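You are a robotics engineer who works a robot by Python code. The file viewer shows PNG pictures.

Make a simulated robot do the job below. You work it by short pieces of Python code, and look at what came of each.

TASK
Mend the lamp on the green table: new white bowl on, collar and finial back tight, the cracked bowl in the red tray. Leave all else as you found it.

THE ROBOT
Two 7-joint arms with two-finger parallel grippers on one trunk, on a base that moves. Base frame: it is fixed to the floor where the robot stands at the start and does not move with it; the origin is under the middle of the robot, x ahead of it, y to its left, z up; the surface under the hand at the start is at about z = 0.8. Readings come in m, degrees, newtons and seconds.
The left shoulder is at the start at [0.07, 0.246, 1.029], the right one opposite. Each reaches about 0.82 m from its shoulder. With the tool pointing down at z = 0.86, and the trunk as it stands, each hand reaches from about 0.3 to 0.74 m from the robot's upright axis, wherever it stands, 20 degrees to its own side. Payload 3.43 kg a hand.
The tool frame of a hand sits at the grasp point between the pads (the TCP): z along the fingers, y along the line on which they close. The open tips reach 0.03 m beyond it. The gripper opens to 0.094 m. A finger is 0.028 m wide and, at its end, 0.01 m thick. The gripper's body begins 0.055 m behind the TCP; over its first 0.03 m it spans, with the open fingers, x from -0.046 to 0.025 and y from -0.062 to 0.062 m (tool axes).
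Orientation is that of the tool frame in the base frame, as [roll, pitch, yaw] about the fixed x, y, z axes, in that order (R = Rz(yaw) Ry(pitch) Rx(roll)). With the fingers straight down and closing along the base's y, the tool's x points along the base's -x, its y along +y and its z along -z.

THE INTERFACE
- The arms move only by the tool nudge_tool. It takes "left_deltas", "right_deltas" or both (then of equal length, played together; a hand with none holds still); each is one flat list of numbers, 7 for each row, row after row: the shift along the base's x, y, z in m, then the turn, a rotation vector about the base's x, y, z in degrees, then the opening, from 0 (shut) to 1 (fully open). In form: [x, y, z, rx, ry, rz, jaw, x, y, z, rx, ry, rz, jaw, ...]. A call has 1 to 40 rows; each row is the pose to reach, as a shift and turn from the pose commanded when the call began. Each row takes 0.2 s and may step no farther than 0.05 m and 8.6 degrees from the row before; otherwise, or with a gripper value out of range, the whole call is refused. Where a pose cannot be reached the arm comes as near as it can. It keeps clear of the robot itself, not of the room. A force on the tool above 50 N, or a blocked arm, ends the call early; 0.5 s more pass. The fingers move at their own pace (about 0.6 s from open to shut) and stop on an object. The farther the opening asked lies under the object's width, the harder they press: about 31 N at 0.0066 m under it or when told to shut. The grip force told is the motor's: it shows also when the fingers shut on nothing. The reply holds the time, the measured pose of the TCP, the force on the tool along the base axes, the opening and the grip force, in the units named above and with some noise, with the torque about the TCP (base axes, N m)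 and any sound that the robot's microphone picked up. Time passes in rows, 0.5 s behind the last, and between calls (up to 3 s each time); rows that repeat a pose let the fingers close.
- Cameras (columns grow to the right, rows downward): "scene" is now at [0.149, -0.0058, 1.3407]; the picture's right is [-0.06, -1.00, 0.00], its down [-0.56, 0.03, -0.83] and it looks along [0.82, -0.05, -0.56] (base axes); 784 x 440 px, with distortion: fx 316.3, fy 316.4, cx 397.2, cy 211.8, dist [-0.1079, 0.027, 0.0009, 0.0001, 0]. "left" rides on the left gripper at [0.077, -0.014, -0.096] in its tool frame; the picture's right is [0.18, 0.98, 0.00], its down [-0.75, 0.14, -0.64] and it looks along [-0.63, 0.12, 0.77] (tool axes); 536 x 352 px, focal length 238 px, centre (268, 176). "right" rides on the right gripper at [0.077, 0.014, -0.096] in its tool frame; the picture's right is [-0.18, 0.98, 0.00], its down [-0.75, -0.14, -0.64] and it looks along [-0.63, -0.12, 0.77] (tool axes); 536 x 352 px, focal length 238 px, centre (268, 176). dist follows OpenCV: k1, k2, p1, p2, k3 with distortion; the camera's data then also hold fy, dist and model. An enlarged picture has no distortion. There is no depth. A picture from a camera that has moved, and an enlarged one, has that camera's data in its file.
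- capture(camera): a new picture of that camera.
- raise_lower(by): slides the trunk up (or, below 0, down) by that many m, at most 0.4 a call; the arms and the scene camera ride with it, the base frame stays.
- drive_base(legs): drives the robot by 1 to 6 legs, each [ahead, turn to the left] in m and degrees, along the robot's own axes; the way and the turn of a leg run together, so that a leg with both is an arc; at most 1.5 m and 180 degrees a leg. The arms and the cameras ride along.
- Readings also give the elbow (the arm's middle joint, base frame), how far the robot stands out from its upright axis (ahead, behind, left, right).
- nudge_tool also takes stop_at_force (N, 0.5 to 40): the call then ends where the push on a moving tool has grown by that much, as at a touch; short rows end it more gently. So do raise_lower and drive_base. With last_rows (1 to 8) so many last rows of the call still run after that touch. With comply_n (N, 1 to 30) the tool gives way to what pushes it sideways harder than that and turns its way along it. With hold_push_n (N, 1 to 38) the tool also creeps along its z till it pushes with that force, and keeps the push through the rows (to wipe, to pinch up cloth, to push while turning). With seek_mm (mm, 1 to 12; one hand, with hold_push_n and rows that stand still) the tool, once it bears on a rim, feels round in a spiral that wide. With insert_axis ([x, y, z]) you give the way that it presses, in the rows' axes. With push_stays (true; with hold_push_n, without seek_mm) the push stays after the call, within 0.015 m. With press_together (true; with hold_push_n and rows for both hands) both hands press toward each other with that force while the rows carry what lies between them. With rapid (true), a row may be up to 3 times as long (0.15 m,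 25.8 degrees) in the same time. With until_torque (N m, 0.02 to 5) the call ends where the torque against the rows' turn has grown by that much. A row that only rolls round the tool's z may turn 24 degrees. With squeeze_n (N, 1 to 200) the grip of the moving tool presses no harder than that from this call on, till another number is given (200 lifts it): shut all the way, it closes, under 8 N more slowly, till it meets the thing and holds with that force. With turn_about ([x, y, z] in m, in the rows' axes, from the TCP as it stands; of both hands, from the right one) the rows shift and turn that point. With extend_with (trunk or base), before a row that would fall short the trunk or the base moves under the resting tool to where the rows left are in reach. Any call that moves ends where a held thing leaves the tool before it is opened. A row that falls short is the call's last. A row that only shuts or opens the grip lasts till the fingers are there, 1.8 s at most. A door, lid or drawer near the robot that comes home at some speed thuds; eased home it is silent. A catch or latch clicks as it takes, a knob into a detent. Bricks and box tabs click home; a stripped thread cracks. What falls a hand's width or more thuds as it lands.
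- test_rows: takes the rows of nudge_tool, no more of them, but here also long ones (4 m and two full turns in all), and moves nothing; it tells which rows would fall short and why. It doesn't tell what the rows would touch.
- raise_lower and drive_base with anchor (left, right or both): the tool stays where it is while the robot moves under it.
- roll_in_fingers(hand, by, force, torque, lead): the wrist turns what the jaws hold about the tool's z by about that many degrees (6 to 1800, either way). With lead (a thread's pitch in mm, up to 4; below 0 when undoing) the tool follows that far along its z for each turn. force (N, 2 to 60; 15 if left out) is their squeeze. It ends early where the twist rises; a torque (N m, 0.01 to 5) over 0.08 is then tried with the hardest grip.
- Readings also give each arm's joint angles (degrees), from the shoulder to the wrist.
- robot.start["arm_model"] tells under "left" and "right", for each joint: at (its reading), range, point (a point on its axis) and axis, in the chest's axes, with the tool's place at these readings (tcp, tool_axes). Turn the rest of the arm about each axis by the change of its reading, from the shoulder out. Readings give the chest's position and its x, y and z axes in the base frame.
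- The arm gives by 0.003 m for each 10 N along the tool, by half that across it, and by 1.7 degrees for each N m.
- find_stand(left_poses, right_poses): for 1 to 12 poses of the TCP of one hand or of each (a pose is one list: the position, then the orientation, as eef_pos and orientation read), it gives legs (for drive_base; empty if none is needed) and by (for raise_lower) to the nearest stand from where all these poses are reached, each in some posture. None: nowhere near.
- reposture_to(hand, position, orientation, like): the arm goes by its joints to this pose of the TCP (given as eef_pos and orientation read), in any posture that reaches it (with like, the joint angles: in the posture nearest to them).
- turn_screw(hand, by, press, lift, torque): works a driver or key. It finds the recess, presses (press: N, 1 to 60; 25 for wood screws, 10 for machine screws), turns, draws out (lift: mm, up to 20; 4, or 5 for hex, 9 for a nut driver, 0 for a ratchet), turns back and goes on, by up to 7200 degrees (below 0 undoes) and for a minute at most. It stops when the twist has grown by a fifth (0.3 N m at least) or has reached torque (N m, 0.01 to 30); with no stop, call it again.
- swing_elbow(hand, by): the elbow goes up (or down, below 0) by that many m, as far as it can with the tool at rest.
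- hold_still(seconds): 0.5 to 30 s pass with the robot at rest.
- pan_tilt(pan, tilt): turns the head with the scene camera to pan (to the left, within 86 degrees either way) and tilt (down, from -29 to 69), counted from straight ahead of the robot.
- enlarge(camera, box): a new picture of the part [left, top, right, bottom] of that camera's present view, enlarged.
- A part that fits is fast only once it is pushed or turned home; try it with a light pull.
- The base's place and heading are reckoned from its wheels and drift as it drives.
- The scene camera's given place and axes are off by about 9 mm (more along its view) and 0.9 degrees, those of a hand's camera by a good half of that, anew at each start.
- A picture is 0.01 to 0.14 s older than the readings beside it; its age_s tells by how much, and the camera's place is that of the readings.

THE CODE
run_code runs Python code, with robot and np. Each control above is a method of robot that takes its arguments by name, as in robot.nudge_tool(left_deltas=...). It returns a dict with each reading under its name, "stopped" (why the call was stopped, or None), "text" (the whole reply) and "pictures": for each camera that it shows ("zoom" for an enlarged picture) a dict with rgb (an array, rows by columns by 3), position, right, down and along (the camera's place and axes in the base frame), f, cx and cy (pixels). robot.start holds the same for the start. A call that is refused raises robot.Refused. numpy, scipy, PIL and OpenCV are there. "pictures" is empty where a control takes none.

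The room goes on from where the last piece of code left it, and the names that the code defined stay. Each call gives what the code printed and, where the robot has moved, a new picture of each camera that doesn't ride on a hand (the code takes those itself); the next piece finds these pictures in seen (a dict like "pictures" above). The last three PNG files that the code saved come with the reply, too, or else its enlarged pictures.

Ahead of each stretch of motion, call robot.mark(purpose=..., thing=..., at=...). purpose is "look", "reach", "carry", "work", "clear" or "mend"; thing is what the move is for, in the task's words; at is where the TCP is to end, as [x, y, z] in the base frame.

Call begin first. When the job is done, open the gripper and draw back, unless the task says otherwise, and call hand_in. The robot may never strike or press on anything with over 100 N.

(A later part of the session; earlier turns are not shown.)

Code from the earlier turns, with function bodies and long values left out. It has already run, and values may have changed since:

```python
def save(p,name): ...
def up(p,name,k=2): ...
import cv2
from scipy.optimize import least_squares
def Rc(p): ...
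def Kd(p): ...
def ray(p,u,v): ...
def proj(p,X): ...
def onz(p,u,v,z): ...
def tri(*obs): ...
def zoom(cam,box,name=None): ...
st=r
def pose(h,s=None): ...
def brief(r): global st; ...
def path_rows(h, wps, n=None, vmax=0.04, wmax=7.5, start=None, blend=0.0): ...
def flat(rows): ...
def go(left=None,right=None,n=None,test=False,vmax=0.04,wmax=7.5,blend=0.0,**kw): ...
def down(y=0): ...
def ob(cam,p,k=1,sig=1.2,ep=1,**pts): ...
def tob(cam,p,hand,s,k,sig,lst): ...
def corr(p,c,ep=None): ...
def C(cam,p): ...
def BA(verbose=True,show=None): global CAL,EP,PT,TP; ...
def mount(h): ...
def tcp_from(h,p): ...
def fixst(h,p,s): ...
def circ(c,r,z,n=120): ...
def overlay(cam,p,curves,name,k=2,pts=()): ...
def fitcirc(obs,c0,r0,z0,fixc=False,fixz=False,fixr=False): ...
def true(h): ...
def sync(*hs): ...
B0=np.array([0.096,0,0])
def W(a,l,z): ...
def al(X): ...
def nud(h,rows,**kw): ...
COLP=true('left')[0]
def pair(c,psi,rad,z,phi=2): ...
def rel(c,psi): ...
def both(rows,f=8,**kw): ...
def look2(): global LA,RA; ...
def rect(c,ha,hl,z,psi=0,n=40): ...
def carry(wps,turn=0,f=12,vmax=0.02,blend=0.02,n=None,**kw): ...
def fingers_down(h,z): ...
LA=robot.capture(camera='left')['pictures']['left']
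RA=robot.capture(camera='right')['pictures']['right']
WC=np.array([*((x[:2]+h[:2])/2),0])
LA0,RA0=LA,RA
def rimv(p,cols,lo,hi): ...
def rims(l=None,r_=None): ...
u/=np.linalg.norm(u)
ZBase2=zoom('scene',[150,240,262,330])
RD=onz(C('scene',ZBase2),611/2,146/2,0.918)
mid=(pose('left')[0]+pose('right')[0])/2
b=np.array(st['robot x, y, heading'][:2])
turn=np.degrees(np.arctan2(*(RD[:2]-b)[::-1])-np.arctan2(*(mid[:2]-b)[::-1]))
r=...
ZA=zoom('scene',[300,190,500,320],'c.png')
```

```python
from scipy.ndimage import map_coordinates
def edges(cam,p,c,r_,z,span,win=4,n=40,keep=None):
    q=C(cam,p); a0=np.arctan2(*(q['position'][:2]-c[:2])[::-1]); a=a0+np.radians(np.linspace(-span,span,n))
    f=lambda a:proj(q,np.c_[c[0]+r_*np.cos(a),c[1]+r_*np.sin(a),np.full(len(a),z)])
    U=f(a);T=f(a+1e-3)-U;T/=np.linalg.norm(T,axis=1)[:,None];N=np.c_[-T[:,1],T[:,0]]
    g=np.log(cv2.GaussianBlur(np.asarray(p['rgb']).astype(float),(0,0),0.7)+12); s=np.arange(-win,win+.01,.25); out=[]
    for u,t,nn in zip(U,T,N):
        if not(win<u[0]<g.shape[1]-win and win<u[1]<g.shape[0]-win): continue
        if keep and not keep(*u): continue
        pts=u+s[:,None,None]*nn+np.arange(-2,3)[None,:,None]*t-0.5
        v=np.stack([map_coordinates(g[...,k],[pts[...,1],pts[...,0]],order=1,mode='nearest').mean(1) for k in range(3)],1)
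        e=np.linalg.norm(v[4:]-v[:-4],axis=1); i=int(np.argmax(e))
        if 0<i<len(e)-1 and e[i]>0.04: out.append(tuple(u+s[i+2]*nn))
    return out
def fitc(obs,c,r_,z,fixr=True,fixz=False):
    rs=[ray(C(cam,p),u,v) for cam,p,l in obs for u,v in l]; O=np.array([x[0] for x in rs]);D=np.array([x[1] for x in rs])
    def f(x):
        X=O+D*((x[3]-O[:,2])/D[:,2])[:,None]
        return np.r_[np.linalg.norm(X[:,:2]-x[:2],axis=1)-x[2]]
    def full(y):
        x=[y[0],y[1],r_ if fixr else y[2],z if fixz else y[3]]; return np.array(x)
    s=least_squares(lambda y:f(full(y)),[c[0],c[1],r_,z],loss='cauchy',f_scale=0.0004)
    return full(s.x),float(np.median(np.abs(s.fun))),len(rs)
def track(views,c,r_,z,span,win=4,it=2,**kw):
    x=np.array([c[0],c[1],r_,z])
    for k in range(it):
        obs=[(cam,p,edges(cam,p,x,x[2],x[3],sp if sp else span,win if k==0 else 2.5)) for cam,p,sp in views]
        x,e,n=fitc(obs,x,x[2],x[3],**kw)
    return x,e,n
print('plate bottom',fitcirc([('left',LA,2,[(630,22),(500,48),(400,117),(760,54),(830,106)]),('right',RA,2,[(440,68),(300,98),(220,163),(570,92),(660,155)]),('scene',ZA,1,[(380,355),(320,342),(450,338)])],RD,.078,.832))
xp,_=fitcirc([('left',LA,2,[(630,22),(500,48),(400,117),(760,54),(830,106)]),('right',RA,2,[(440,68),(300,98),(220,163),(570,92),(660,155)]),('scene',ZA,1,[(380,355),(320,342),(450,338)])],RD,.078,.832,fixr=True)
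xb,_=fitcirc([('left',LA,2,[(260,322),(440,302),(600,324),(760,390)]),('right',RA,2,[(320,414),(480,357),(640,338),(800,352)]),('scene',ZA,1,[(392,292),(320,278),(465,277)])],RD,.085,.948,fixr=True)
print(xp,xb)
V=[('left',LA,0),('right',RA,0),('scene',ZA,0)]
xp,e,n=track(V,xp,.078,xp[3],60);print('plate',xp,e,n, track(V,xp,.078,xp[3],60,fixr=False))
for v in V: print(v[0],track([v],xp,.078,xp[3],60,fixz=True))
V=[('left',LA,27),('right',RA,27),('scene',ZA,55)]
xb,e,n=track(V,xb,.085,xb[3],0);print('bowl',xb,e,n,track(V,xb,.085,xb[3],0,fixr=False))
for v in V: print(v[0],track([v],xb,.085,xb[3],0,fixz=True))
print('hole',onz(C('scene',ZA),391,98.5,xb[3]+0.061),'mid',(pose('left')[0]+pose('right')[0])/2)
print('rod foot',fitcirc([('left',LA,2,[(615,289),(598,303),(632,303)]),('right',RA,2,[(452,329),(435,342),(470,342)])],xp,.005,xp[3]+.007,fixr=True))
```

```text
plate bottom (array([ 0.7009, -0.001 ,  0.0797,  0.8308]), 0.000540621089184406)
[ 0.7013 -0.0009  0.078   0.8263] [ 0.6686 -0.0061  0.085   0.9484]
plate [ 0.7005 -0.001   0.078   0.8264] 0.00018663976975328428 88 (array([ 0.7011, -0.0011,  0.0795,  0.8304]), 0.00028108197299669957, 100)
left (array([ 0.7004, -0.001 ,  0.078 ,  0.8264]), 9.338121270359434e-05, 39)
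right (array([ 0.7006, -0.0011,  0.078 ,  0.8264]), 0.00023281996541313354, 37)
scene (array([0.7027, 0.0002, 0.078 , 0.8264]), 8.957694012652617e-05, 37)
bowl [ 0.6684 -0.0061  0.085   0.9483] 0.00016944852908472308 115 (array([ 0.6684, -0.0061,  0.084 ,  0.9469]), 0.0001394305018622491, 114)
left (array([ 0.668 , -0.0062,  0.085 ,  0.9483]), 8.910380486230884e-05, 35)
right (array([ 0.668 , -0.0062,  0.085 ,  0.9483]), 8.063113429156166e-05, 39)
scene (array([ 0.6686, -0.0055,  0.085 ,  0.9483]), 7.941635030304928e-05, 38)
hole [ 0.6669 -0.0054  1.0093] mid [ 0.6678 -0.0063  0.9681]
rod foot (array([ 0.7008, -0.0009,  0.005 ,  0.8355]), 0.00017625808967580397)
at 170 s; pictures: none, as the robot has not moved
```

```python
RD=np.array([0.7009,-0.0010,0])
def meas(show=True):
    global ZA,ZH,xb,xp
    sync(); look2(); rims()
    mid=(pose('left')[0]+pose('right')[0])/2
    S=robot.capture(camera='scene')['pictures']['scene']; u,v=proj(C('scene',S),mid+[0,0,-0.02])[0]
    ZA=zoom('scene',[u-80,v-45,u+80,v+65])
    u,v=proj(C('scene',S),mid+[0,0,0.04])[0]; ZH=zoom('scene',[u-25,v-14,u+25,v+14])
    V=[('left',LA,27),('right',RA,27),('scene',ZA,55)]
    xb,e,n=track(V,mid+[0.0005,0,0],.085,mid[2]-0.0198,0,win=3);print('bowl',xb,e,n,'mid',mid)
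    for v in V: print('  ',v[0],track([v],xb,.085,xb[3],0,fixz=True,win=3))
    V=[('left',LA,40),('right',RA,40),('scene',ZA,50)]
    try:
        xp,e,n=track(V,RD,.0795,.8304,0,win=3,fixz=True);print('plate',xp,e,n)
        for v in V: print('  ',v[0],track([v],xp,.0795,xp[3],0,fixz=True,win=3))
    except Exception as ex: print(ex)
    overlay('scene',ZH,[circ(xb,.006,xb[3]+0.060,24),circ(RD,.004,.918,24)],'c.png',k=1)
sync(); mid=(pose('left')[0]+pose('right')[0])/2
r=carry([mid+[0.0328,0.005,0]],f=20,n=12)
meas()
if not r['stopped'] and np.linalg.norm(xb[:2]-RD[:2])<0.004:
    r=robot.raise_lower(by=float(0.867-xb[3])); brief(r)
    meas()
```

```text
t 173.1 stopped: None
  left [0.699, 0.0809, 0.9693] [-179.9, 6.7, 91.3] F [-2.0, 21.4, -1.8] T [0.48, 0.06, -0.03] w 0.0936 gf 0.1
  right [0.7016, -0.0891, 0.9683] [180.0, 6.9, -89.4] F [2.3, -20.6, -0.7] T [-0.4, -0.03, -0.26] w 0.0941 gf 0.0
  > left joints allow a turn about the tool's z of: [170.0, -230.0]
  > right joints allow a turn about the tool's z of: [230.0, -170.0]
  > stops so far: 1, the hardest at 51 N
rim L [161.1 151.1 161.6] [195.1] R [207.3] [178.4 169.  175.9]
bowl [ 0.7003 -0.0035  0.085   0.9488] 0.00015109875955231222 109 mid [ 0.7003 -0.004   0.9679]
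   left (array([ 0.7007, -0.0035,  0.085 ,  0.9488]), 8.238914489276661e-05, 39)
   right (array([ 0.6999, -0.0036,  0.085 ,  0.9488]), 8.841246241075851e-05, 39)
   scene (array([ 0.7003, -0.0021,  0.085 ,  0.9488]), 0.00011682768074663952, 39)
plate [ 0.7011 -0.0019  0.0795  0.8304] 0.00020943214541022798 66
   left (array([ 0.7006, -0.0029,  0.0795,  0.8304]), 0.00012758117764990334, 40)
   right (array([ 0.7003, -0.0017,  0.0795,  0.8304]), 9.954072553601534e-05, 39)
   scene (array([ 0.7019, -0.0007,  0.0795,  0.8304]), 0.0002077021350343905, 26)
t 174.7 stopped: None
  left [0.6983, 0.0826, 0.8886] [179.9, 6.8, 91.1] F [-2.1, 20.1, -2.0] T [0.44, 0.04, -0.09] w 0.0936 gf 0.1
  right [0.702, -0.0888, 0.8887] [-179.9, 6.7, -89.6] F [2.3, -20.5, -1.6] T [-0.42, -0.02, -0.24] w 0.0941 gf 0.3
  > stops so far: 1, the hardest at 51 N
rim L [160.9 150.8 161.8] [194.8] R [206.5] [178.4 169.1 176. ]
bowl [ 0.7013 -0.0018  0.085   0.8678] 0.00012074189569254157 107 mid [ 0.7001 -0.0027  0.8878]
   left (array([ 0.7001, -0.0018,  0.085 ,  0.8678]), 4.312904739014328e-05, 40)
   right (array([ 0.7008, -0.0019,  0.085 ,  0.8678]), 9.08398113927053e-05, 40)
   scene (array([ 0.7014, -0.0018,  0.085 ,  0.8678]), 7.811662485905646e-05, 40)
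plate [ 0.7019 -0.0008  0.0795  0.8304] 0.0002555399026513139 103
   left (array([ 0.6999, -0.0015,  0.0795,  0.8304]), 9.157467191567292e-05, 37)
   right (array([ 0.7008, -0.0007,  0.0795,  0.8304]), 8.022350137157352e-05, 40)
   scene (array([ 0.702 , -0.0007,  0.0795,  0.8304]), 0.00010506673842547443, 40)
at 175 s; pictures: scene, a.png, b.png, c.png
```

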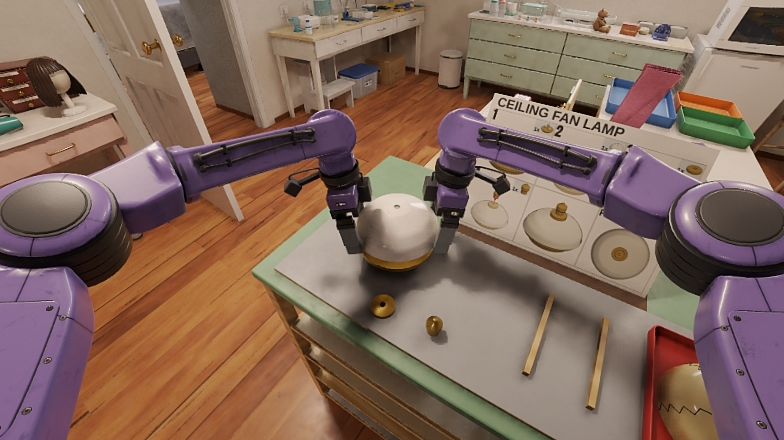

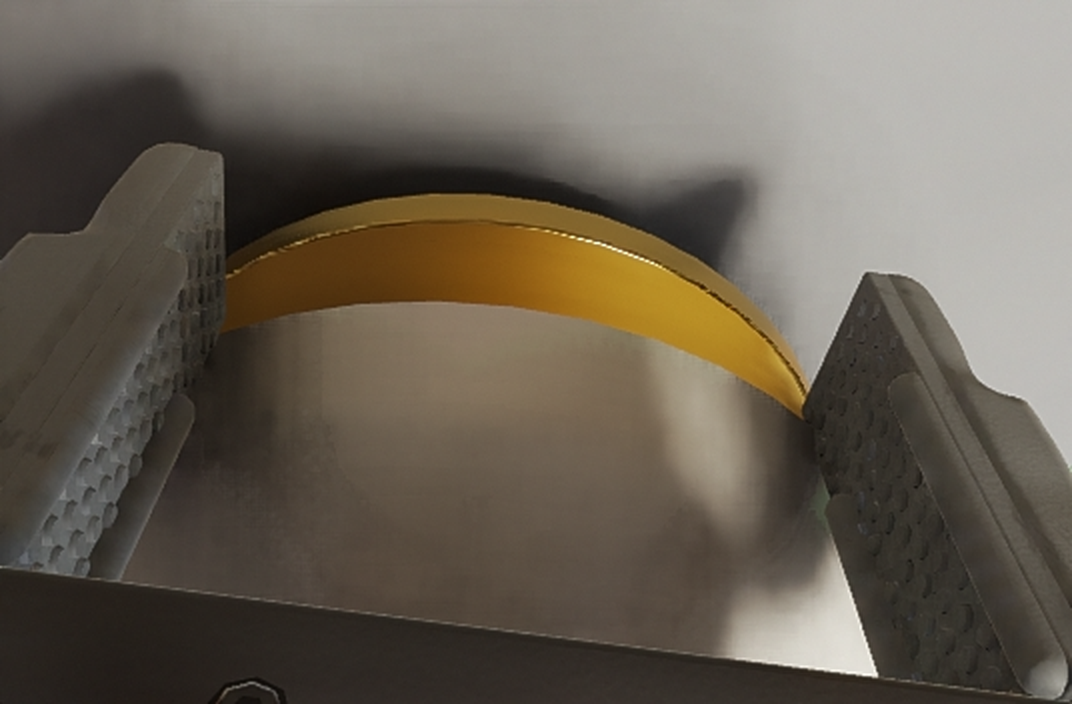

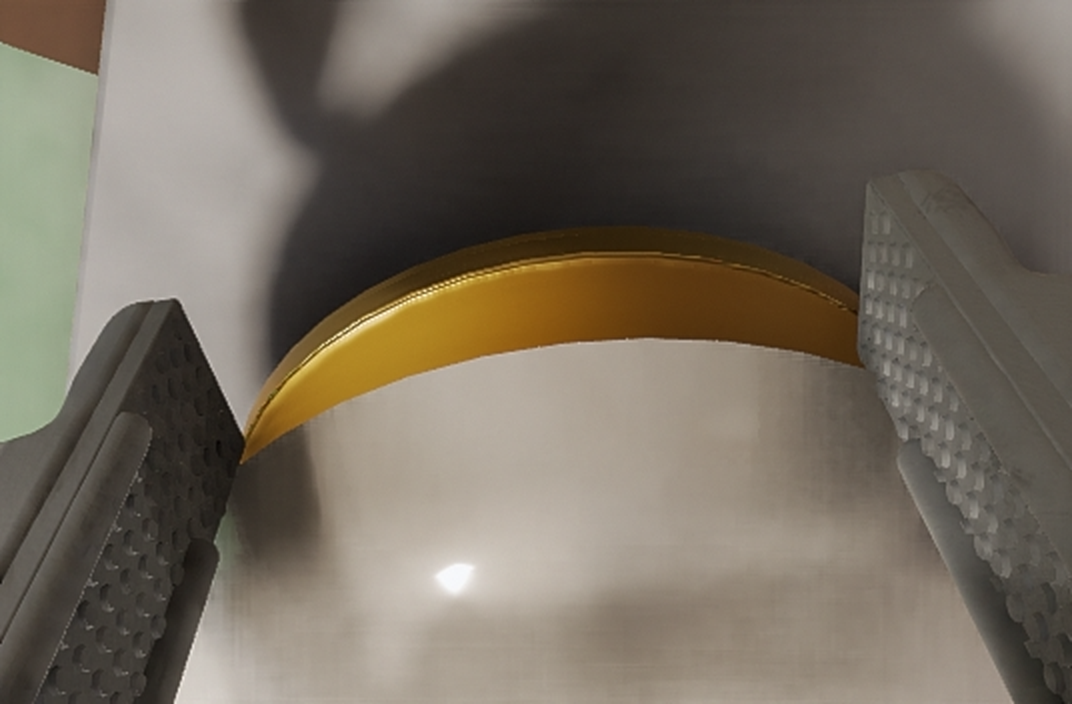

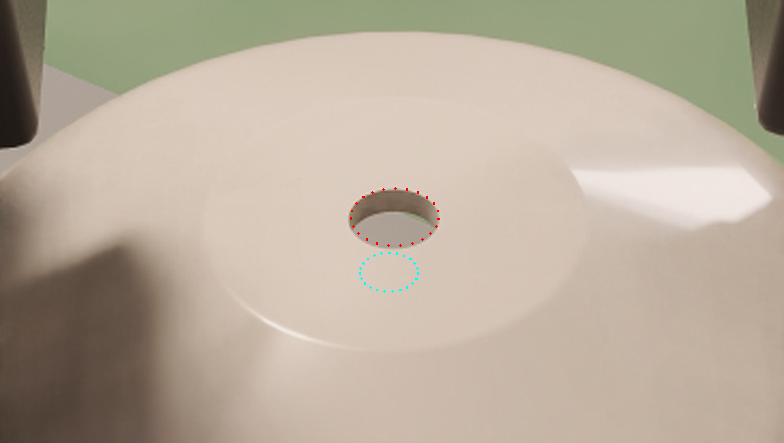

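```python
r=robot.raise_lower(by=-0.031,stop_at_force=4); brief(r)
meas()
```

```text
t 177.6 stopped: the force on the tool changed by as much as was asked; the commanded pose is now the measured one
  left [0.6975, 0.0821, 0.86] [-179.8, 6.5, 91.4] F [-0.9, 1.6, 0.5] T [0.02, 0.08, 0.0] w 0.0936 gf 0.0
  right [0.7016, -0.0895, 0.8589] [-179.9, 6.6, -89.5] F [1.1, -2.2, 0.1] T [0.0, 0.01, -0.01] w 0.0941 gf 0.0
  > stops so far: 1, the hardest at 51 N
  > stopped: the force on the tool changed by as much as was asked; the commanded pose is now the measured one
rim L [161.7 146.9 157.7] [181] R [207.3] [179.1 169.9 176.9]
bowl [ 0.7015 -0.003   0.085   0.8383] 0.00017538545972230896 116 mid [ 0.7007 -0.0032  0.8585]
   left (array([ 0.7005, -0.003 ,  0.085 ,  0.8383]), 9.592246364994311e-05, 40)
   right (array([ 0.7014, -0.003 ,  0.085 ,  0.8383]), 6.469651291032136e-05, 40)
   scene (array([ 0.7015, -0.0019,  0.085 ,  0.8383]), 4.5005161605188304e-05, 39)
plate [ 0.7012 -0.0016  0.0795  0.8304] 0.0002964851325141654 83
   left (array([ 0.7008, -0.0015,  0.0795,  0.8304]), 0.0001178196802705811, 37)
   right (array([ 0.7006, -0.002 ,  0.0795,  0.8304]), 0.00019637163842511213, 26)
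   scene (array([ 0.702 , -0.0018,  0.0795,  0.8304]), 0.0003352385110175493, 30)
at 178 s; pictures: scene, a.png, b.png, c.png
```

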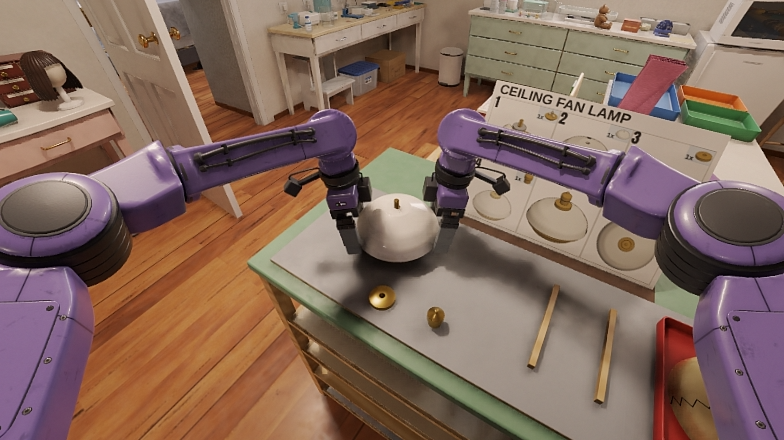

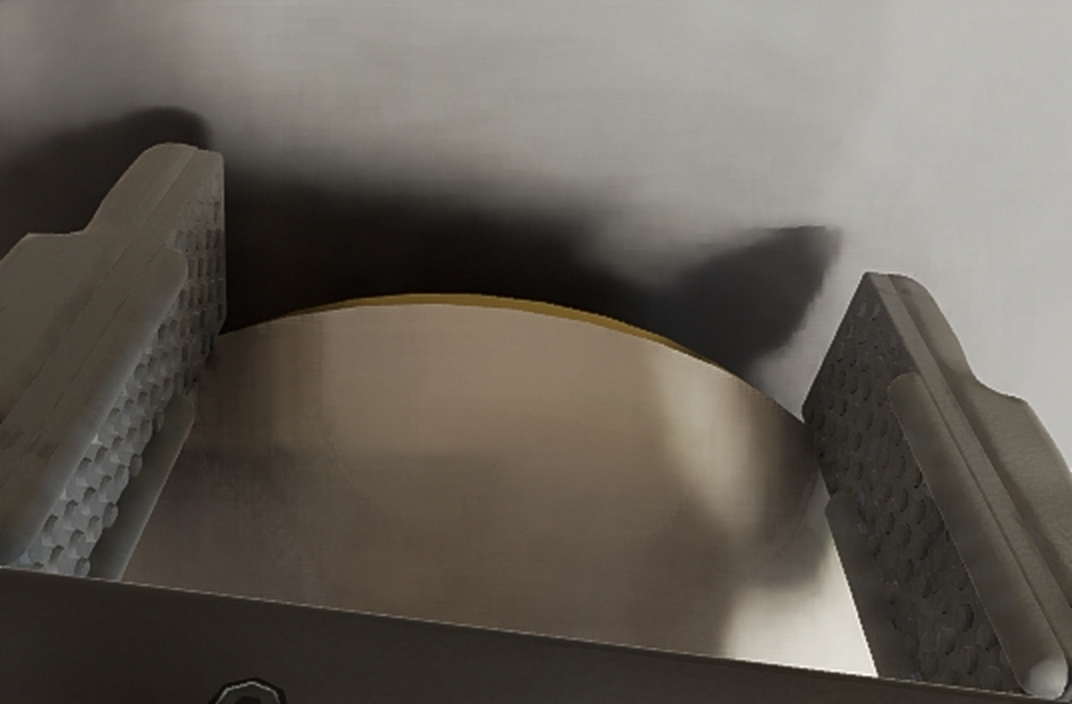

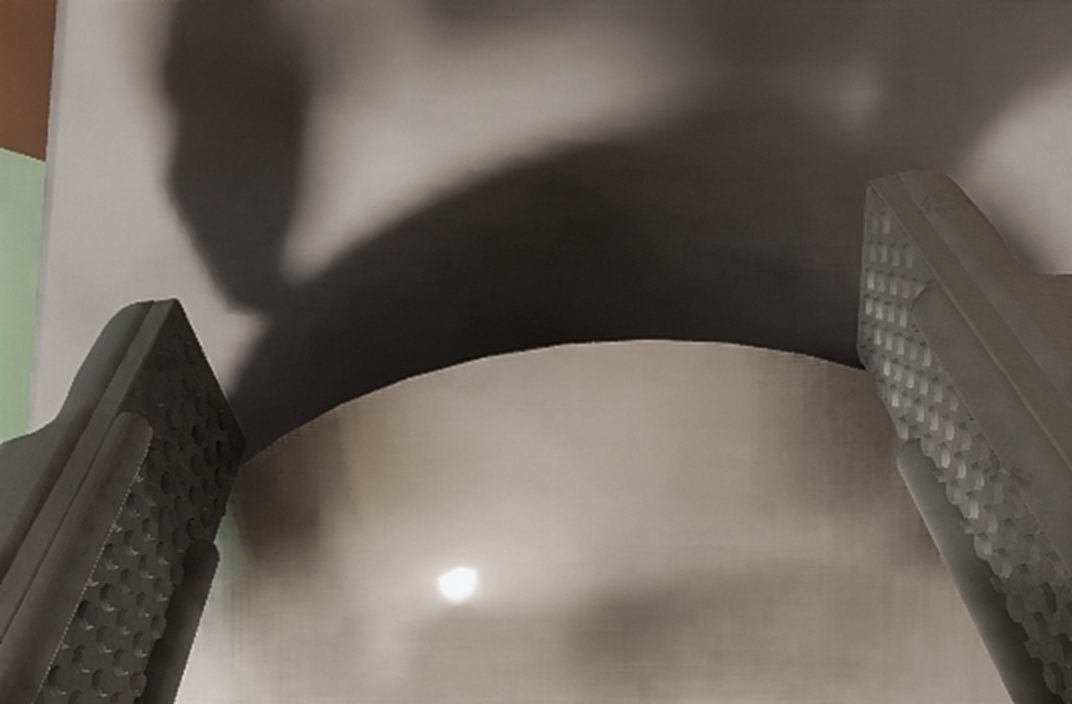

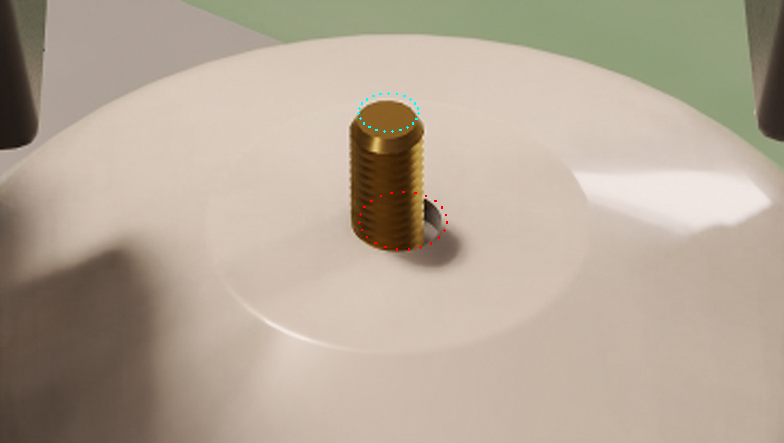

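```python
ZC=zoom('scene',[360,275,460,335],'c.png')
S5=seen['scene']; CP=onz(C('scene',S5),382.5,296.5,0.817); print(CP,COLP)
robot.mark(purpose='clear',thing='new white bowl',at=[0.68,0.115,0.93])
sync(); PL=pose('left')[0];PR=pose('right')[0]
r=go(left=[(PL+[0,0.016,0],None,1),(PL+[-0.01,0.03,0.07],None,1)],right=[(PR+[0,-0.016,0],None,1),(PR+[-0.015,-0.028,0.07],None,1)],vmax=0.02,blend=0.006)
robot.mark(purpose='reach',thing='collar',at=[CP[0],CP[1],0.8395])
sync()
wl=[([0.59,0.06,0.925],down(-20),.8),([CP[0],CP[1],0.89],down(-3),.7),([CP[0],CP[1],0.856],down(0),.68)]
wr=[([0.62,-0.17,0.98],down(105),1),([0.52,-0.26,1.02],down(75),1)]
if not r['stopped']: r=go(left=wl,right=wr,blend=0.02)
P,Q=true('left'); print(P,Q.as_euler('xyz',degrees=True))
ZL14=zoom('left',[185,40,375,190]);up(ZL14,'b.png')
ZF15=zoom('scene',[372,192,422,220],'a.png')
```

```text
[0.5566 0.0229 0.817 ] [0.5568 0.0211 0.8392]
t 179.5 stopped: None
  left [0.688, 0.1121, 0.9302] [-180.0, 6.9, 91.4] F [-0.4, -0.7, 0.3] T [-0.01, 0.03, -0.03] w 0.0936 gf 0.0
  right [0.6882, -0.1171, 0.9302] [-180.0, 6.9, -89.5] F [-0.2, -0.1, 0.6] T [-0.01, -0.01, -0.02] w 0.0941 gf 0.1
  > left joints allow a turn about the tool's z of: [200.0, -230.0]
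  > right joints allow a turn about the tool's z of: [230.0, -190.0]
  > stops so far: 1, the hardest at 51 N
t 182.4 stopped: None
  left [0.5561, 0.0224, 0.8561] [-179.8, 0.0, 146.9] F [0.0, -0.1, 0.4] T [-0.01, 0.0, 0.0] w 0.0654 gf 0.0
  right [0.5167, -0.2591, 1.0187] [-180.0, 0.0, -137.8] F [-0.2, 0.4, 0.4] T [-0.01, -0.02, 0.0] w 0.0941 gf 0.0
  > left joints allow a turn about the tool's z of: [280.0, -150.0]
  > right joints allow a turn about the tool's z of: [150.0, -260.0]
  > stops so far: 1, the hardest at 51 N
[0.5572 0.0239 0.8555] [-179.8779    0.0587  146.889 ]
at 182 s; pictures: scene, c.png, b.png, a.png
```

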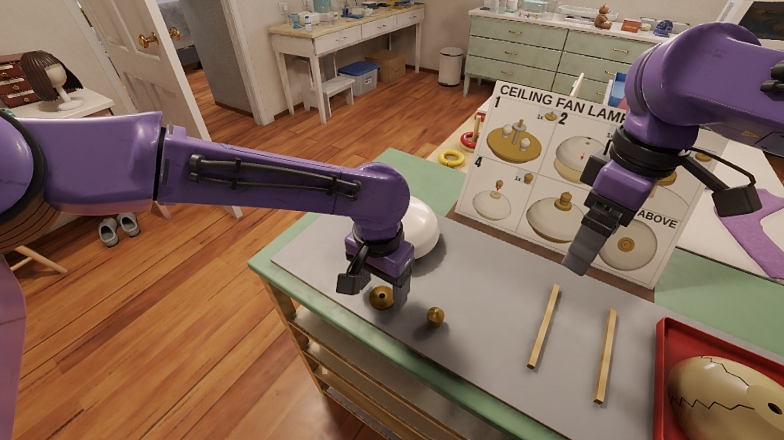

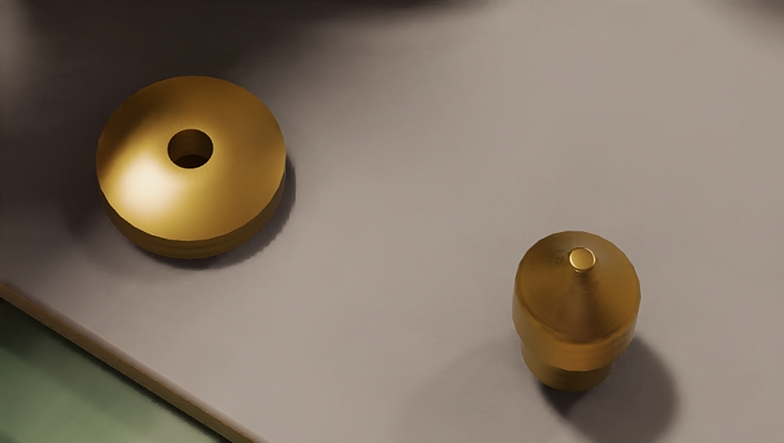

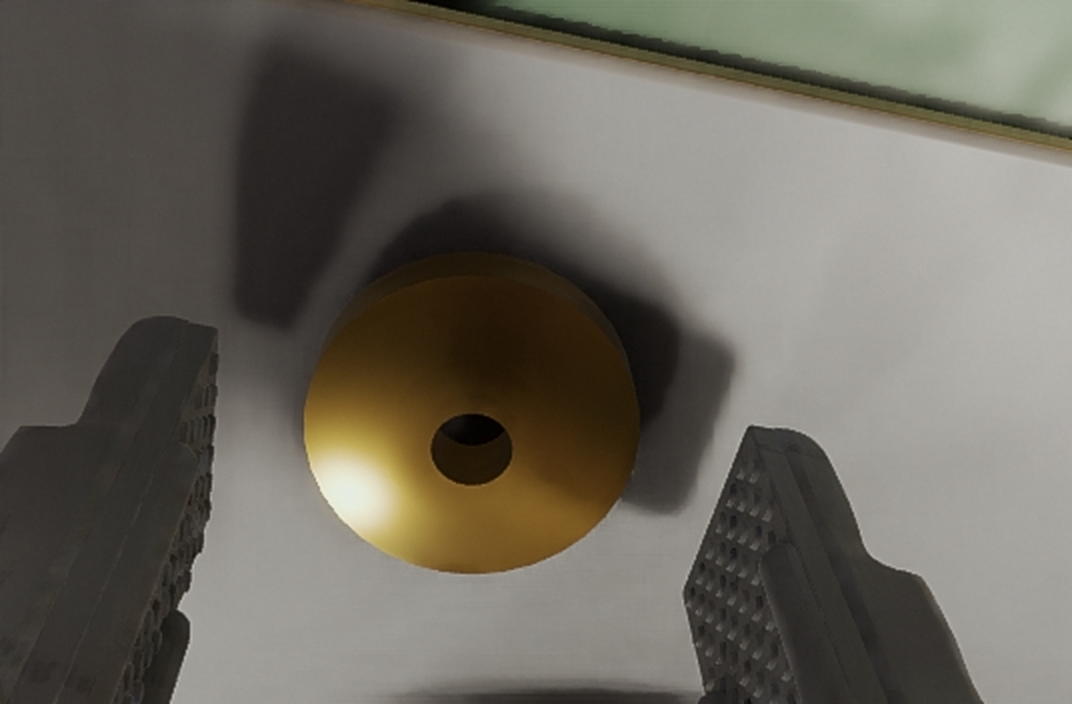

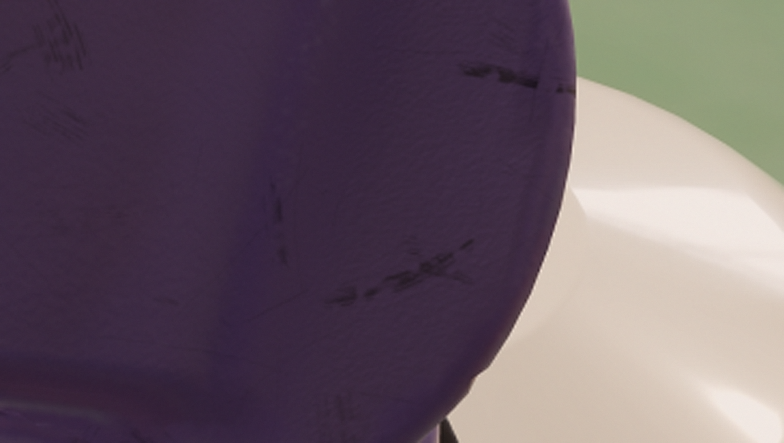

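```python
x,e=fitcirc([('left',ZL14,2,[(470,275),(304,420),(640,425),(472,574),(350,530),(600,525)]),('scene',ZC,1,[(190,75),(96,158),(286,158),(191,241)])],CP,.023,.817);print(x,e)
print(tri((C('left',ZL14),471.5/2,449.5/2),(C('scene',ZC),190,148.5)))
d=np.array([x[0],x[1],0.8395])-true('left')[0]; print(d)
r=nud('left',[[*(d*.35),0,0,0,.66],[*(d*.8),0,0,0,.62],[*d,0,0,0,.58],[*d,0,0,0,.56],[*d,0,0,0,0]])
ZL15=zoom('left',[185,40,375,190]);up(ZL15,'c.png')
if not r['stopped'] and r['left_gripper_width']>0.04:
    RD=np.array([0.7005,-0.0013,0])
    robot.mark(purpose='carry',thing='collar',at=list(RD+[0,0,0.93]))
    sync('left');P=pose('left')[0]
    r=go(left=[(P+[0,0,0.07],None,0),(P*[.6,.6,0]+RD*.4+[0,0,0.966],None,0),(RD+[0,0,0.966],down(0),0),(RD+[0,0,0.954],down(0),0)],blend=0.015,vmax=0.03)
    P,Q=true('left'); print(P,Q.as_euler('xyz',degrees=True))
ZL16=zoom('left',[185,40,375,190]);up(ZL16,'b.png')
ZF16=zoom('scene',[370,186,424,218],'a.png')
```

```text
[0.5581 0.0232 0.0235 0.8162] 0.0005213179650572286
(array([0.558 , 0.0233, 0.8191]), [0.0005679028696375667, 0.0005679028696375072])
[ 0.0009 -0.0008 -0.016 ]
t 184.5 stopped: None
  left [0.556, 0.0234, 0.8395] [180.0, 0.1, 146.9] F [0.6, 0.7, 0.5] T [0.02, 0.05, 0.03] w 0.0429 gf 30.5
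  right [0.5169, -0.2592, 1.0186] [-180.0, 0.0, -137.8] F [-0.2, -0.1, 0.1] T [0.03, -0.01, 0.0] w 0.0941 gf 0.0
  > left_mean force: [0.36, 0.32, 1.41]
  > right_mean force: [-0.13, 0.11, -0.03]
  > left joints allow a turn about the tool's z of: [280.0, -140.0]
  > stops so far: 1, the hardest at 51 N
  true [0.5556 0.0221 0.8386] [179.9877   0.025  146.7908]
t 187.5 stopped: None
  left [0.7008, -0.0006, 0.9536] [-179.9, 0.1, 147.4] F [1.0, -0.4, -0.9] T [0.03, -0.05, -0.01] w 0.0432 gf 30.6
  right [0.517, -0.2592, 1.0186] [-180.0, 0.0, -137.8] F [-0.1, 0.5, 0.3] T [-0.01, -0.02, 0.02] w 0.0941 gf 0.1
  > left joints allow a turn about the tool's z of: [250.0, -140.0]
  > stops so far: 1, the hardest at 51 N
[0.7024 0.0012 0.9537] [179.9941   0.0994 147.2558]
at 187 s; pictures: scene, c.png, b.png, a.png
```

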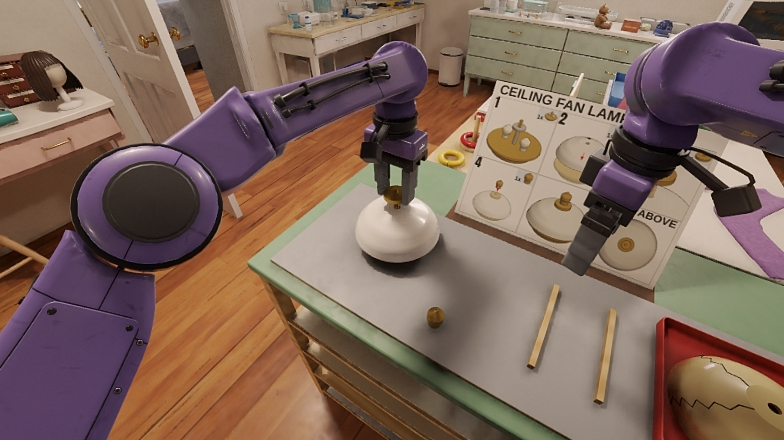

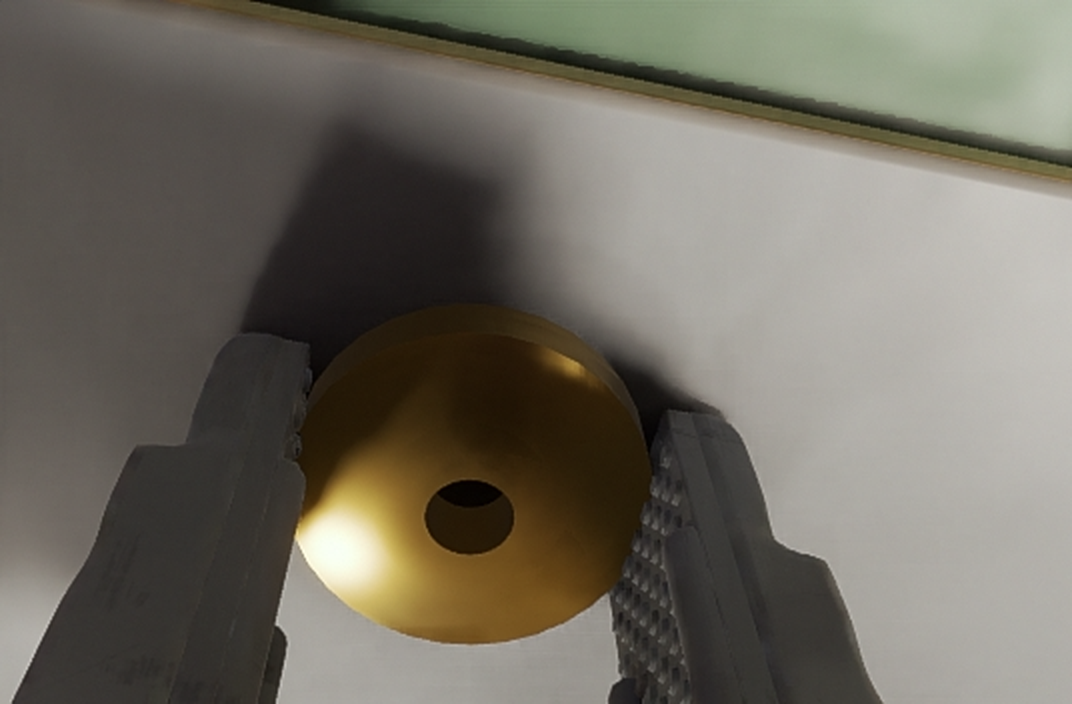

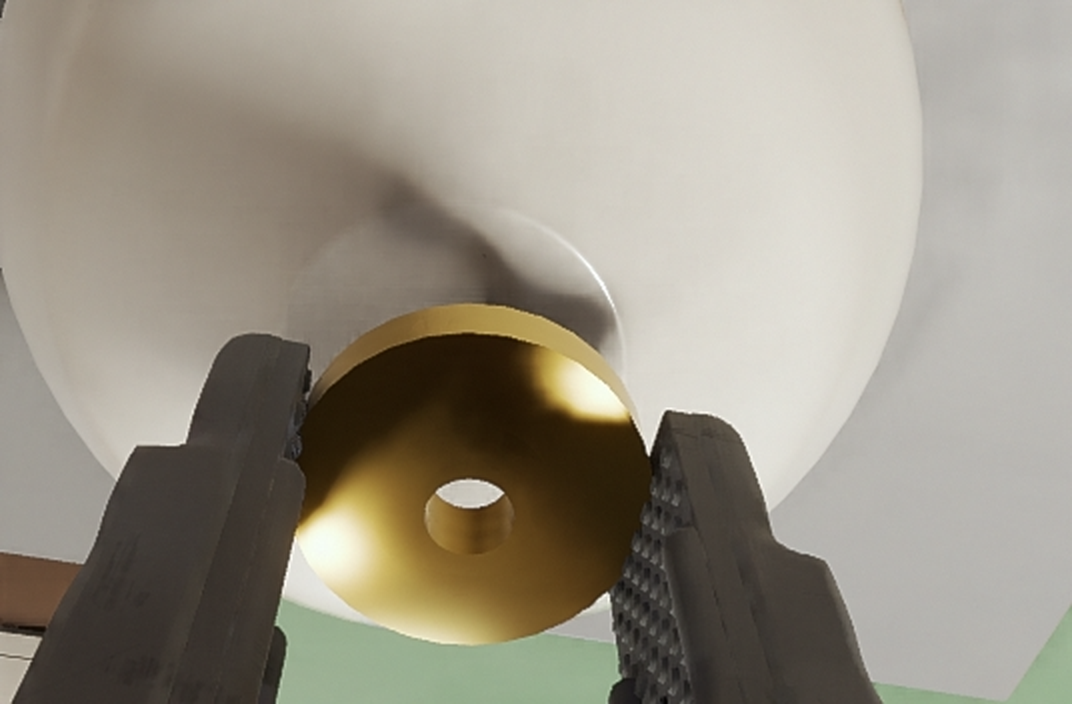

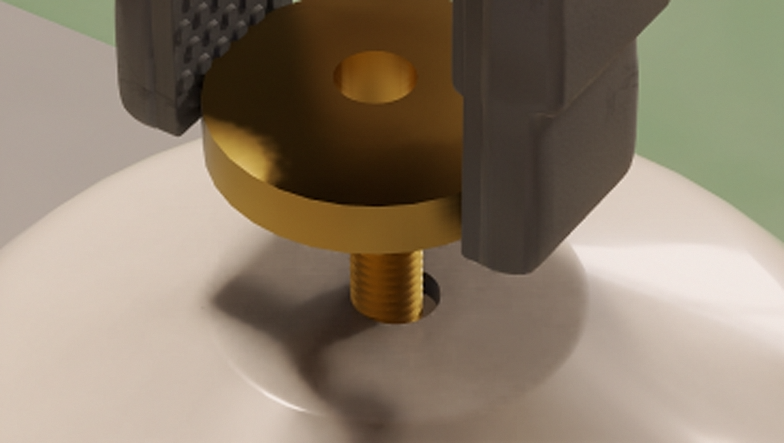

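```python
q=C('scene',ZF16)
print('rod foot',onz(q,387.5,297,0.8985),'rod top',onz(C('scene',ZH),387,119,0.918),onz(C('scene',ZH),387.5,225,0.8985))
print('hole',tri((q,375,77),(C('left',ZL16),469/2,516.5/2)),onz(q,375,77,0.934))
print('collar bottom',fitcirc([('scene',ZF16,1,[(375,253),(290,240),(230,205),(455,243)]),('left',ZL16,2,[(470,303),(390,320),(555,322),(335,362)])],RD,.023,.923,fixr=True))
print('flat',fitcirc([('scene',ZF16,1,[(280,397),(588,290),(203,300),(500,400)]),('left',ZL16,2,[(560,233),(605,283),(622,335),(500,208),(288,300)])],RD,.026,.898))
print('bowl hole',onz(q,395.5,294,0.8985))
print('flat L only',fitcirc([('left',ZL16,2,[(560,233),(605,283),(622,335),(500,208),(288,300)])],RD,.026,.8985,fixz=True))
print('rim scene',track([('scene',zoom('scene',[340,190,455,275]),60)],RD,.085,.8383,0,fixz=True))
```

```text
rod foot [ 0.7006 -0.001   0.8985] rod top [ 0.6995 -0.0008  0.918 ] [ 0.7003 -0.0008  0.8985]
hole (array([0.7033, 0.0005, 0.9349]), [8.528501615956049e-05, 8.528501615954033e-05]) [0.7043 0.0006 0.934 ]
collar bottom (array([0.7032, 0.0006, 0.023 , 0.9238]), 0.00014421379833200814)
flat (array([ 0.7012, -0.002 ,  0.0264,  0.8991]), 0.00020708235095543364)
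bowl hole [ 0.7012 -0.0021  0.8985]
flat L only (array([ 0.701 , -0.0018,  0.0261,  0.8985]), 0.00019510139423690225)
rim scene (array([ 0.7014, -0.0021,  0.085 ,  0.8383]), 0.00012234081981322975, 40)
at 187 s; pictures: 304_zoom.png
```

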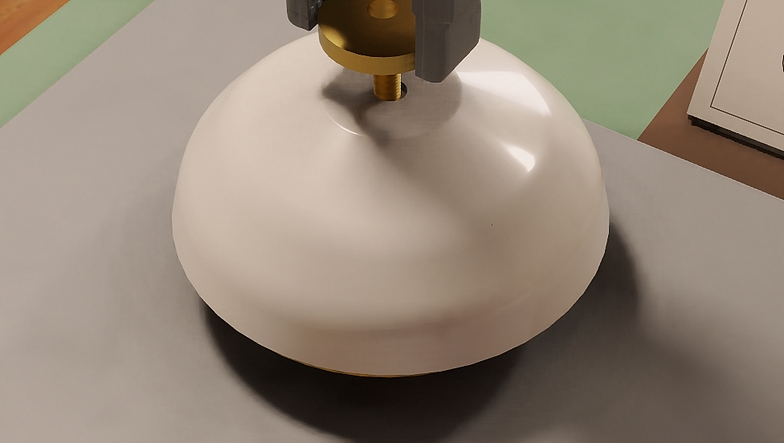

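```python
RD=np.array([0.7005,-0.0009,0]); off=np.array([0.7032,0.0006,0])-P*[1,1,0]
d=RD-off+[0,0,0.950]-P
r=nud('left',[[*(d*.6),0,0,0,0],[*d,0,0,0,0]])
P=true('left')[0]; e=(RD-off-P)*[1,1,0]; print('err',e)
if np.linalg.norm(e)<0.002:
    r=nud('left',[[*(e*min(k/2,1))[:2],-0.002*k+0.001,0,0,0,0] for k in range(1,14)],stop_at_force=5)
ZL17=zoom('left',[185,40,375,190]);up(ZL17,'b.png')
ZF17=zoom('scene',[370,190,424,222],'a.png')
```

```text
t 188.3 stopped: None
  left [0.6981, -0.0017, 0.9501] [180.0, 0.2, 147.4] F [0.1, -1.0, -0.9] T [-0.01, 0.01, 0.01] w 0.0432 gf 31.2
  right [0.517, -0.2592, 1.0186] [179.9, 0.0, -137.8] F [-0.6, 0.6, 0.3] T [0.05, -0.01, 0.0] w 0.0941 gf 0.0
  > left joints allow a turn about the tool's z of: [250.0, -140.0]
  > stops so far: 1, the hardest at 51 N
  true [ 0.698  -0.0019  0.951 ] [-179.9933    0.1957  147.3139]
err [ 0.0016  0.0016 -0.    ]
at 188 s; pictures: scene, b.png, a.png
```

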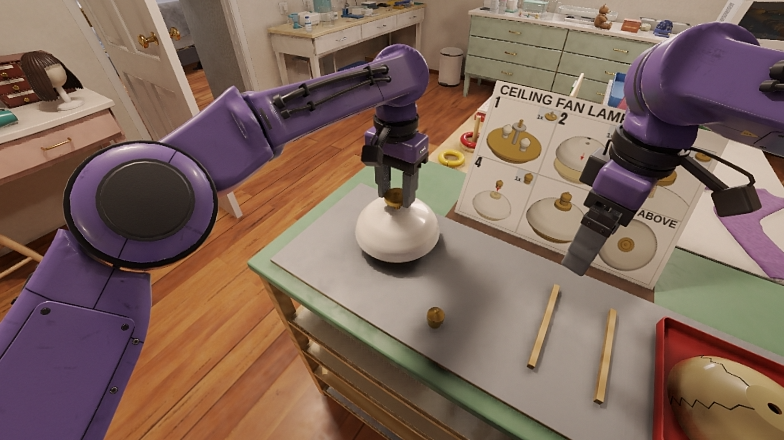

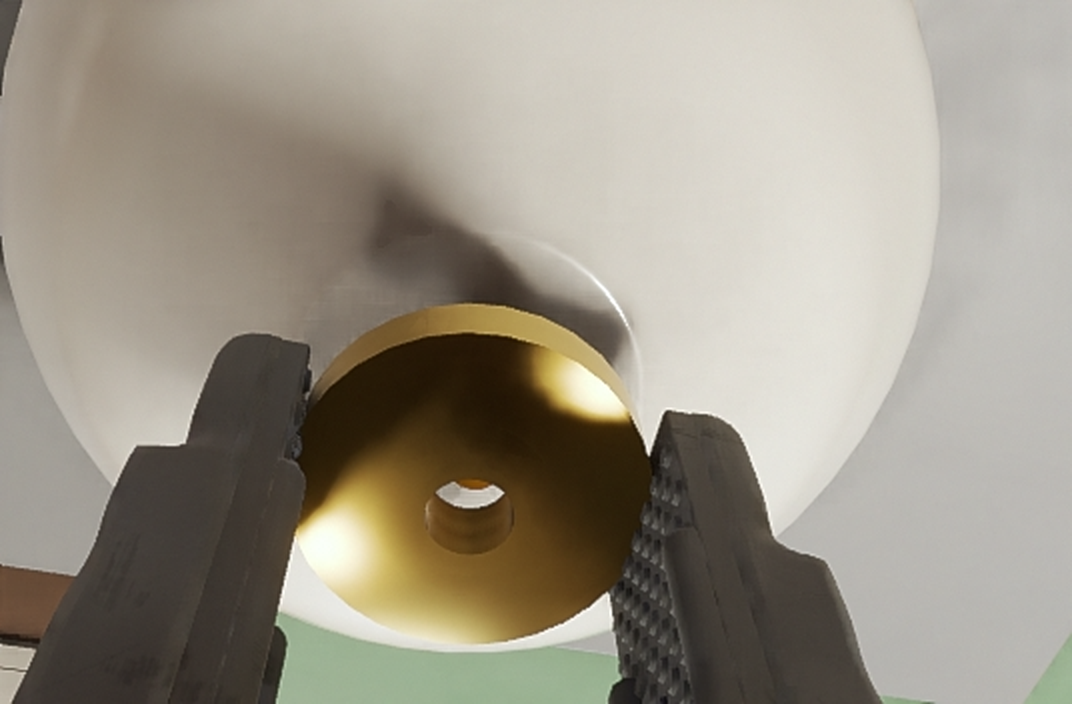

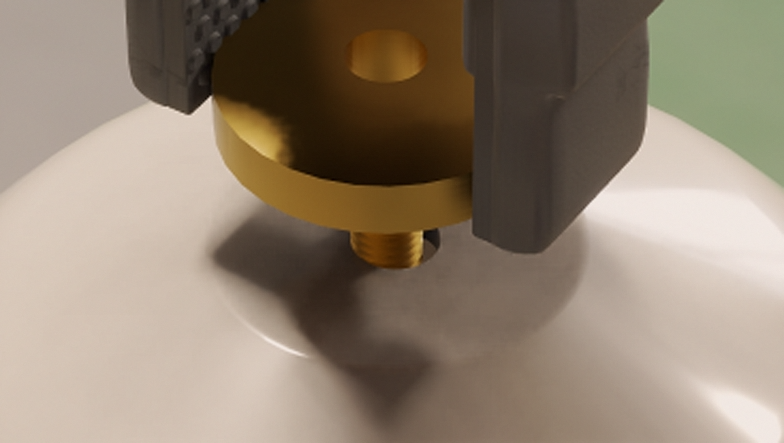

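```python
q=C('scene',ZF17)
a=onz(q,387.5,243,0.8985); b=onz(q,386.5,56,0.9313); print(a,b,b-a)
if np.linalg.norm((b-a)[:2])<0.0012:
    e=(a-b)[:2]
    r=nud('left',[[*e,-0.002*k+0.0005,0,0,0,0] for k in range(1,14)],stop_at_force=5)
ZL17=zoom('left',[185,40,375,190]);up(ZL17,'b.png')
ZF17=zoom('scene',[370,190,424,222],'a.png')
```

```text
[ 0.7003 -0.001   0.8985] [ 0.7005 -0.001   0.9313] [0.0001 0.0001 0.0328]
t 191.6 stopped: stopped in row 13 (left hand): the force on the tool changed by as much as was asked; the commanded pose now lies on the row's line, as far along as the tool got
  left [0.6999, -0.0021, 0.9283] [180.0, 0.2, 147.4] F [3.4, 0.5, 1.2] T [-0.04, -0.01, 0.01] w 0.0428 gf 30.9
  right [0.5188, -0.2594, 1.0178] [179.9, -0.1, -137.8] F [-0.4, -0.7, -0.2] T [0.01, 0.01, 0.01] w 0.0941 gf 0.0
  > left joints allow a turn about the tool's z of: [250.0, -150.0]
  > stops so far: 1, the hardest at 51 N
  > stopped in row 13 (left hand): the force on the tool changed by as much as was asked; the commanded pose now lies on the row's line, as far along as the tool got
  true [ 0.7004 -0.0011  0.9273] [179.9534   0.2183 147.3609]
at 192 s; pictures: scene, b.png, a.png
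```

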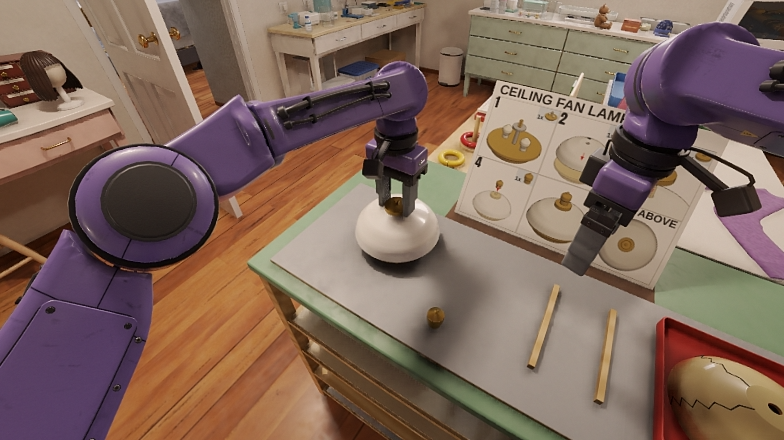

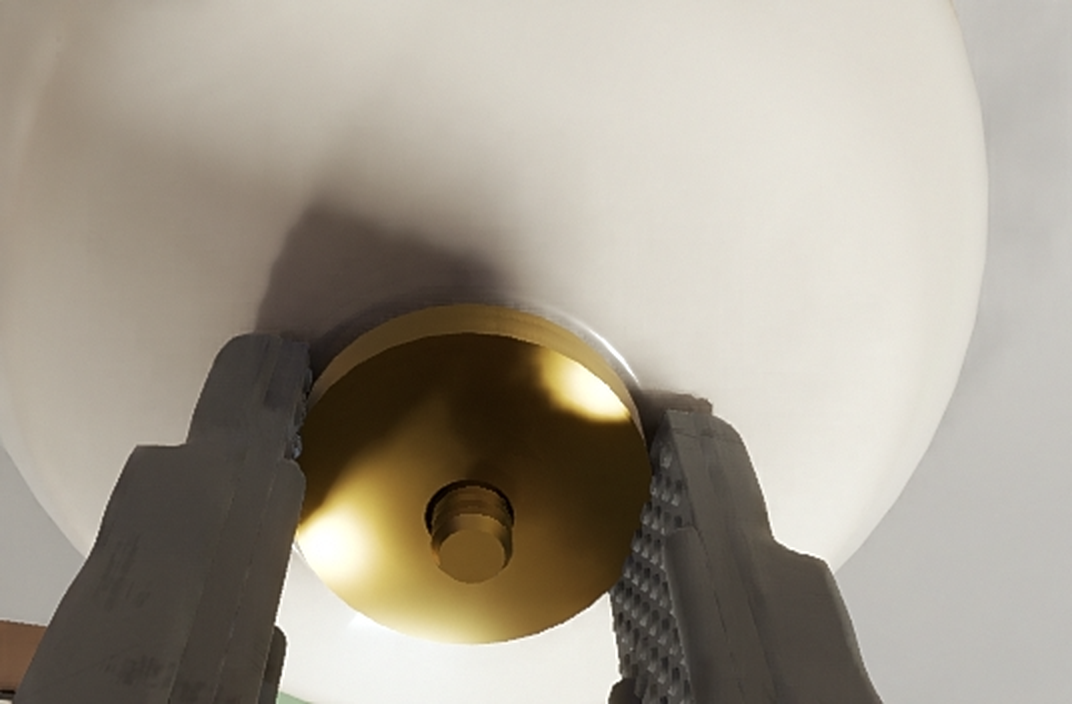

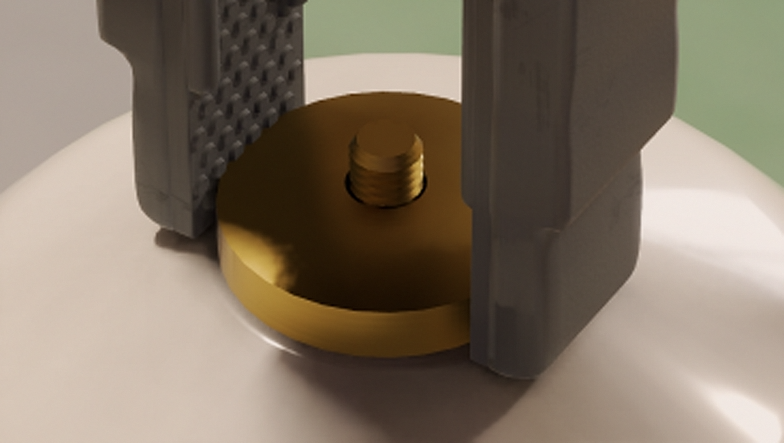

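```python
print('rod top',tri((C('left',ZL17),472/2,557/2),(C('scene',ZF17),385.5,137)))
FP=onz(C('scene',ZC),582,259,0.848); print(FP)
robot.mark(purpose='clear',thing='collar',at=list(RD+[0,0,0.97]))
r=nud('left',[[0,0,0,0,0,0,.57],[0,0,0.003,0,0,0,.63],[0,0,0.018,0,0,0,.65],[0,0,0.04,0,0,3,.63]])
robot.mark(purpose='reach',thing='finial',at=[FP[0],FP[1],0.846])
sync('left')
r=go(left=[(RD*.5+FP*[.5,.5,0]+[0,0,0.965],down(30),.58),([FP[0],FP[1],0.905],down(55),.55),([FP[0],FP[1],0.866],down(60),.55)],blend=0.025)
P,Q=true('left'); print(P,Q.as_euler('xyz',degrees=True),st['left_joint angles'])
ZL18=zoom('left',[185,40,375,190]);up(ZL18,'b.png')
ZF18=zoom('scene',[370,190,424,222],'a.png')
ZS18=zoom('scene',[405,290,465,332],'c.png')
```

```text
rod top (array([ 0.7014, -0.0012,  0.9169]), [0.0004770237862188748, 0.0004770237862188807])
[ 0.5113 -0.0652  0.848 ]
t 192.9 stopped: None
  left [0.6969, -0.0027, 0.9692] [179.9, 0.2, 150.1] F [0.8, -0.2, -1.1] T [0.0, -0.03, 0.0] w 0.0594 gf 0.0
  right [0.5185, -0.2596, 1.0187] [-180.0, 0.0, -137.8] F [0.0, 0.4, 0.0] T [-0.02, 0.0, -0.01] w 0.0941 gf 0.0
  > left joints allow a turn about the tool's z of: [250.0, -140.0]
  > stops so far: 1, the hardest at 51 N
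  true [ 0.6981 -0.0022  0.9673] [179.947    0.2093 150.1142]
t 195.7 stopped: None
  left [0.512, -0.0681, 0.8686] [179.8, -0.1, -152.9] F [0.1, 0.1, -0.1] T [-0.01, 0.01, 0.02] w 0.0535 gf 0.1
  right [0.5188, -0.2597, 1.0186] [-180.0, 0.0, -137.8] F [0.0, 0.0, 0.1] T [0.01, -0.02, 0.03] w 0.0941 gf 0.1
  > left joints allow a turn about the tool's z of: [350.0, -20.0]
  > stops so far: 1, the hardest at 51 N
[ 0.5122 -0.066   0.8686] [ 179.8336   -0.1892 -152.9208] [147.4, -12.2, 43.6, 94.9, 0.1, -63.9, 98.5]
at 196 s; pictures: scene, b.png, a.png, c.png
```

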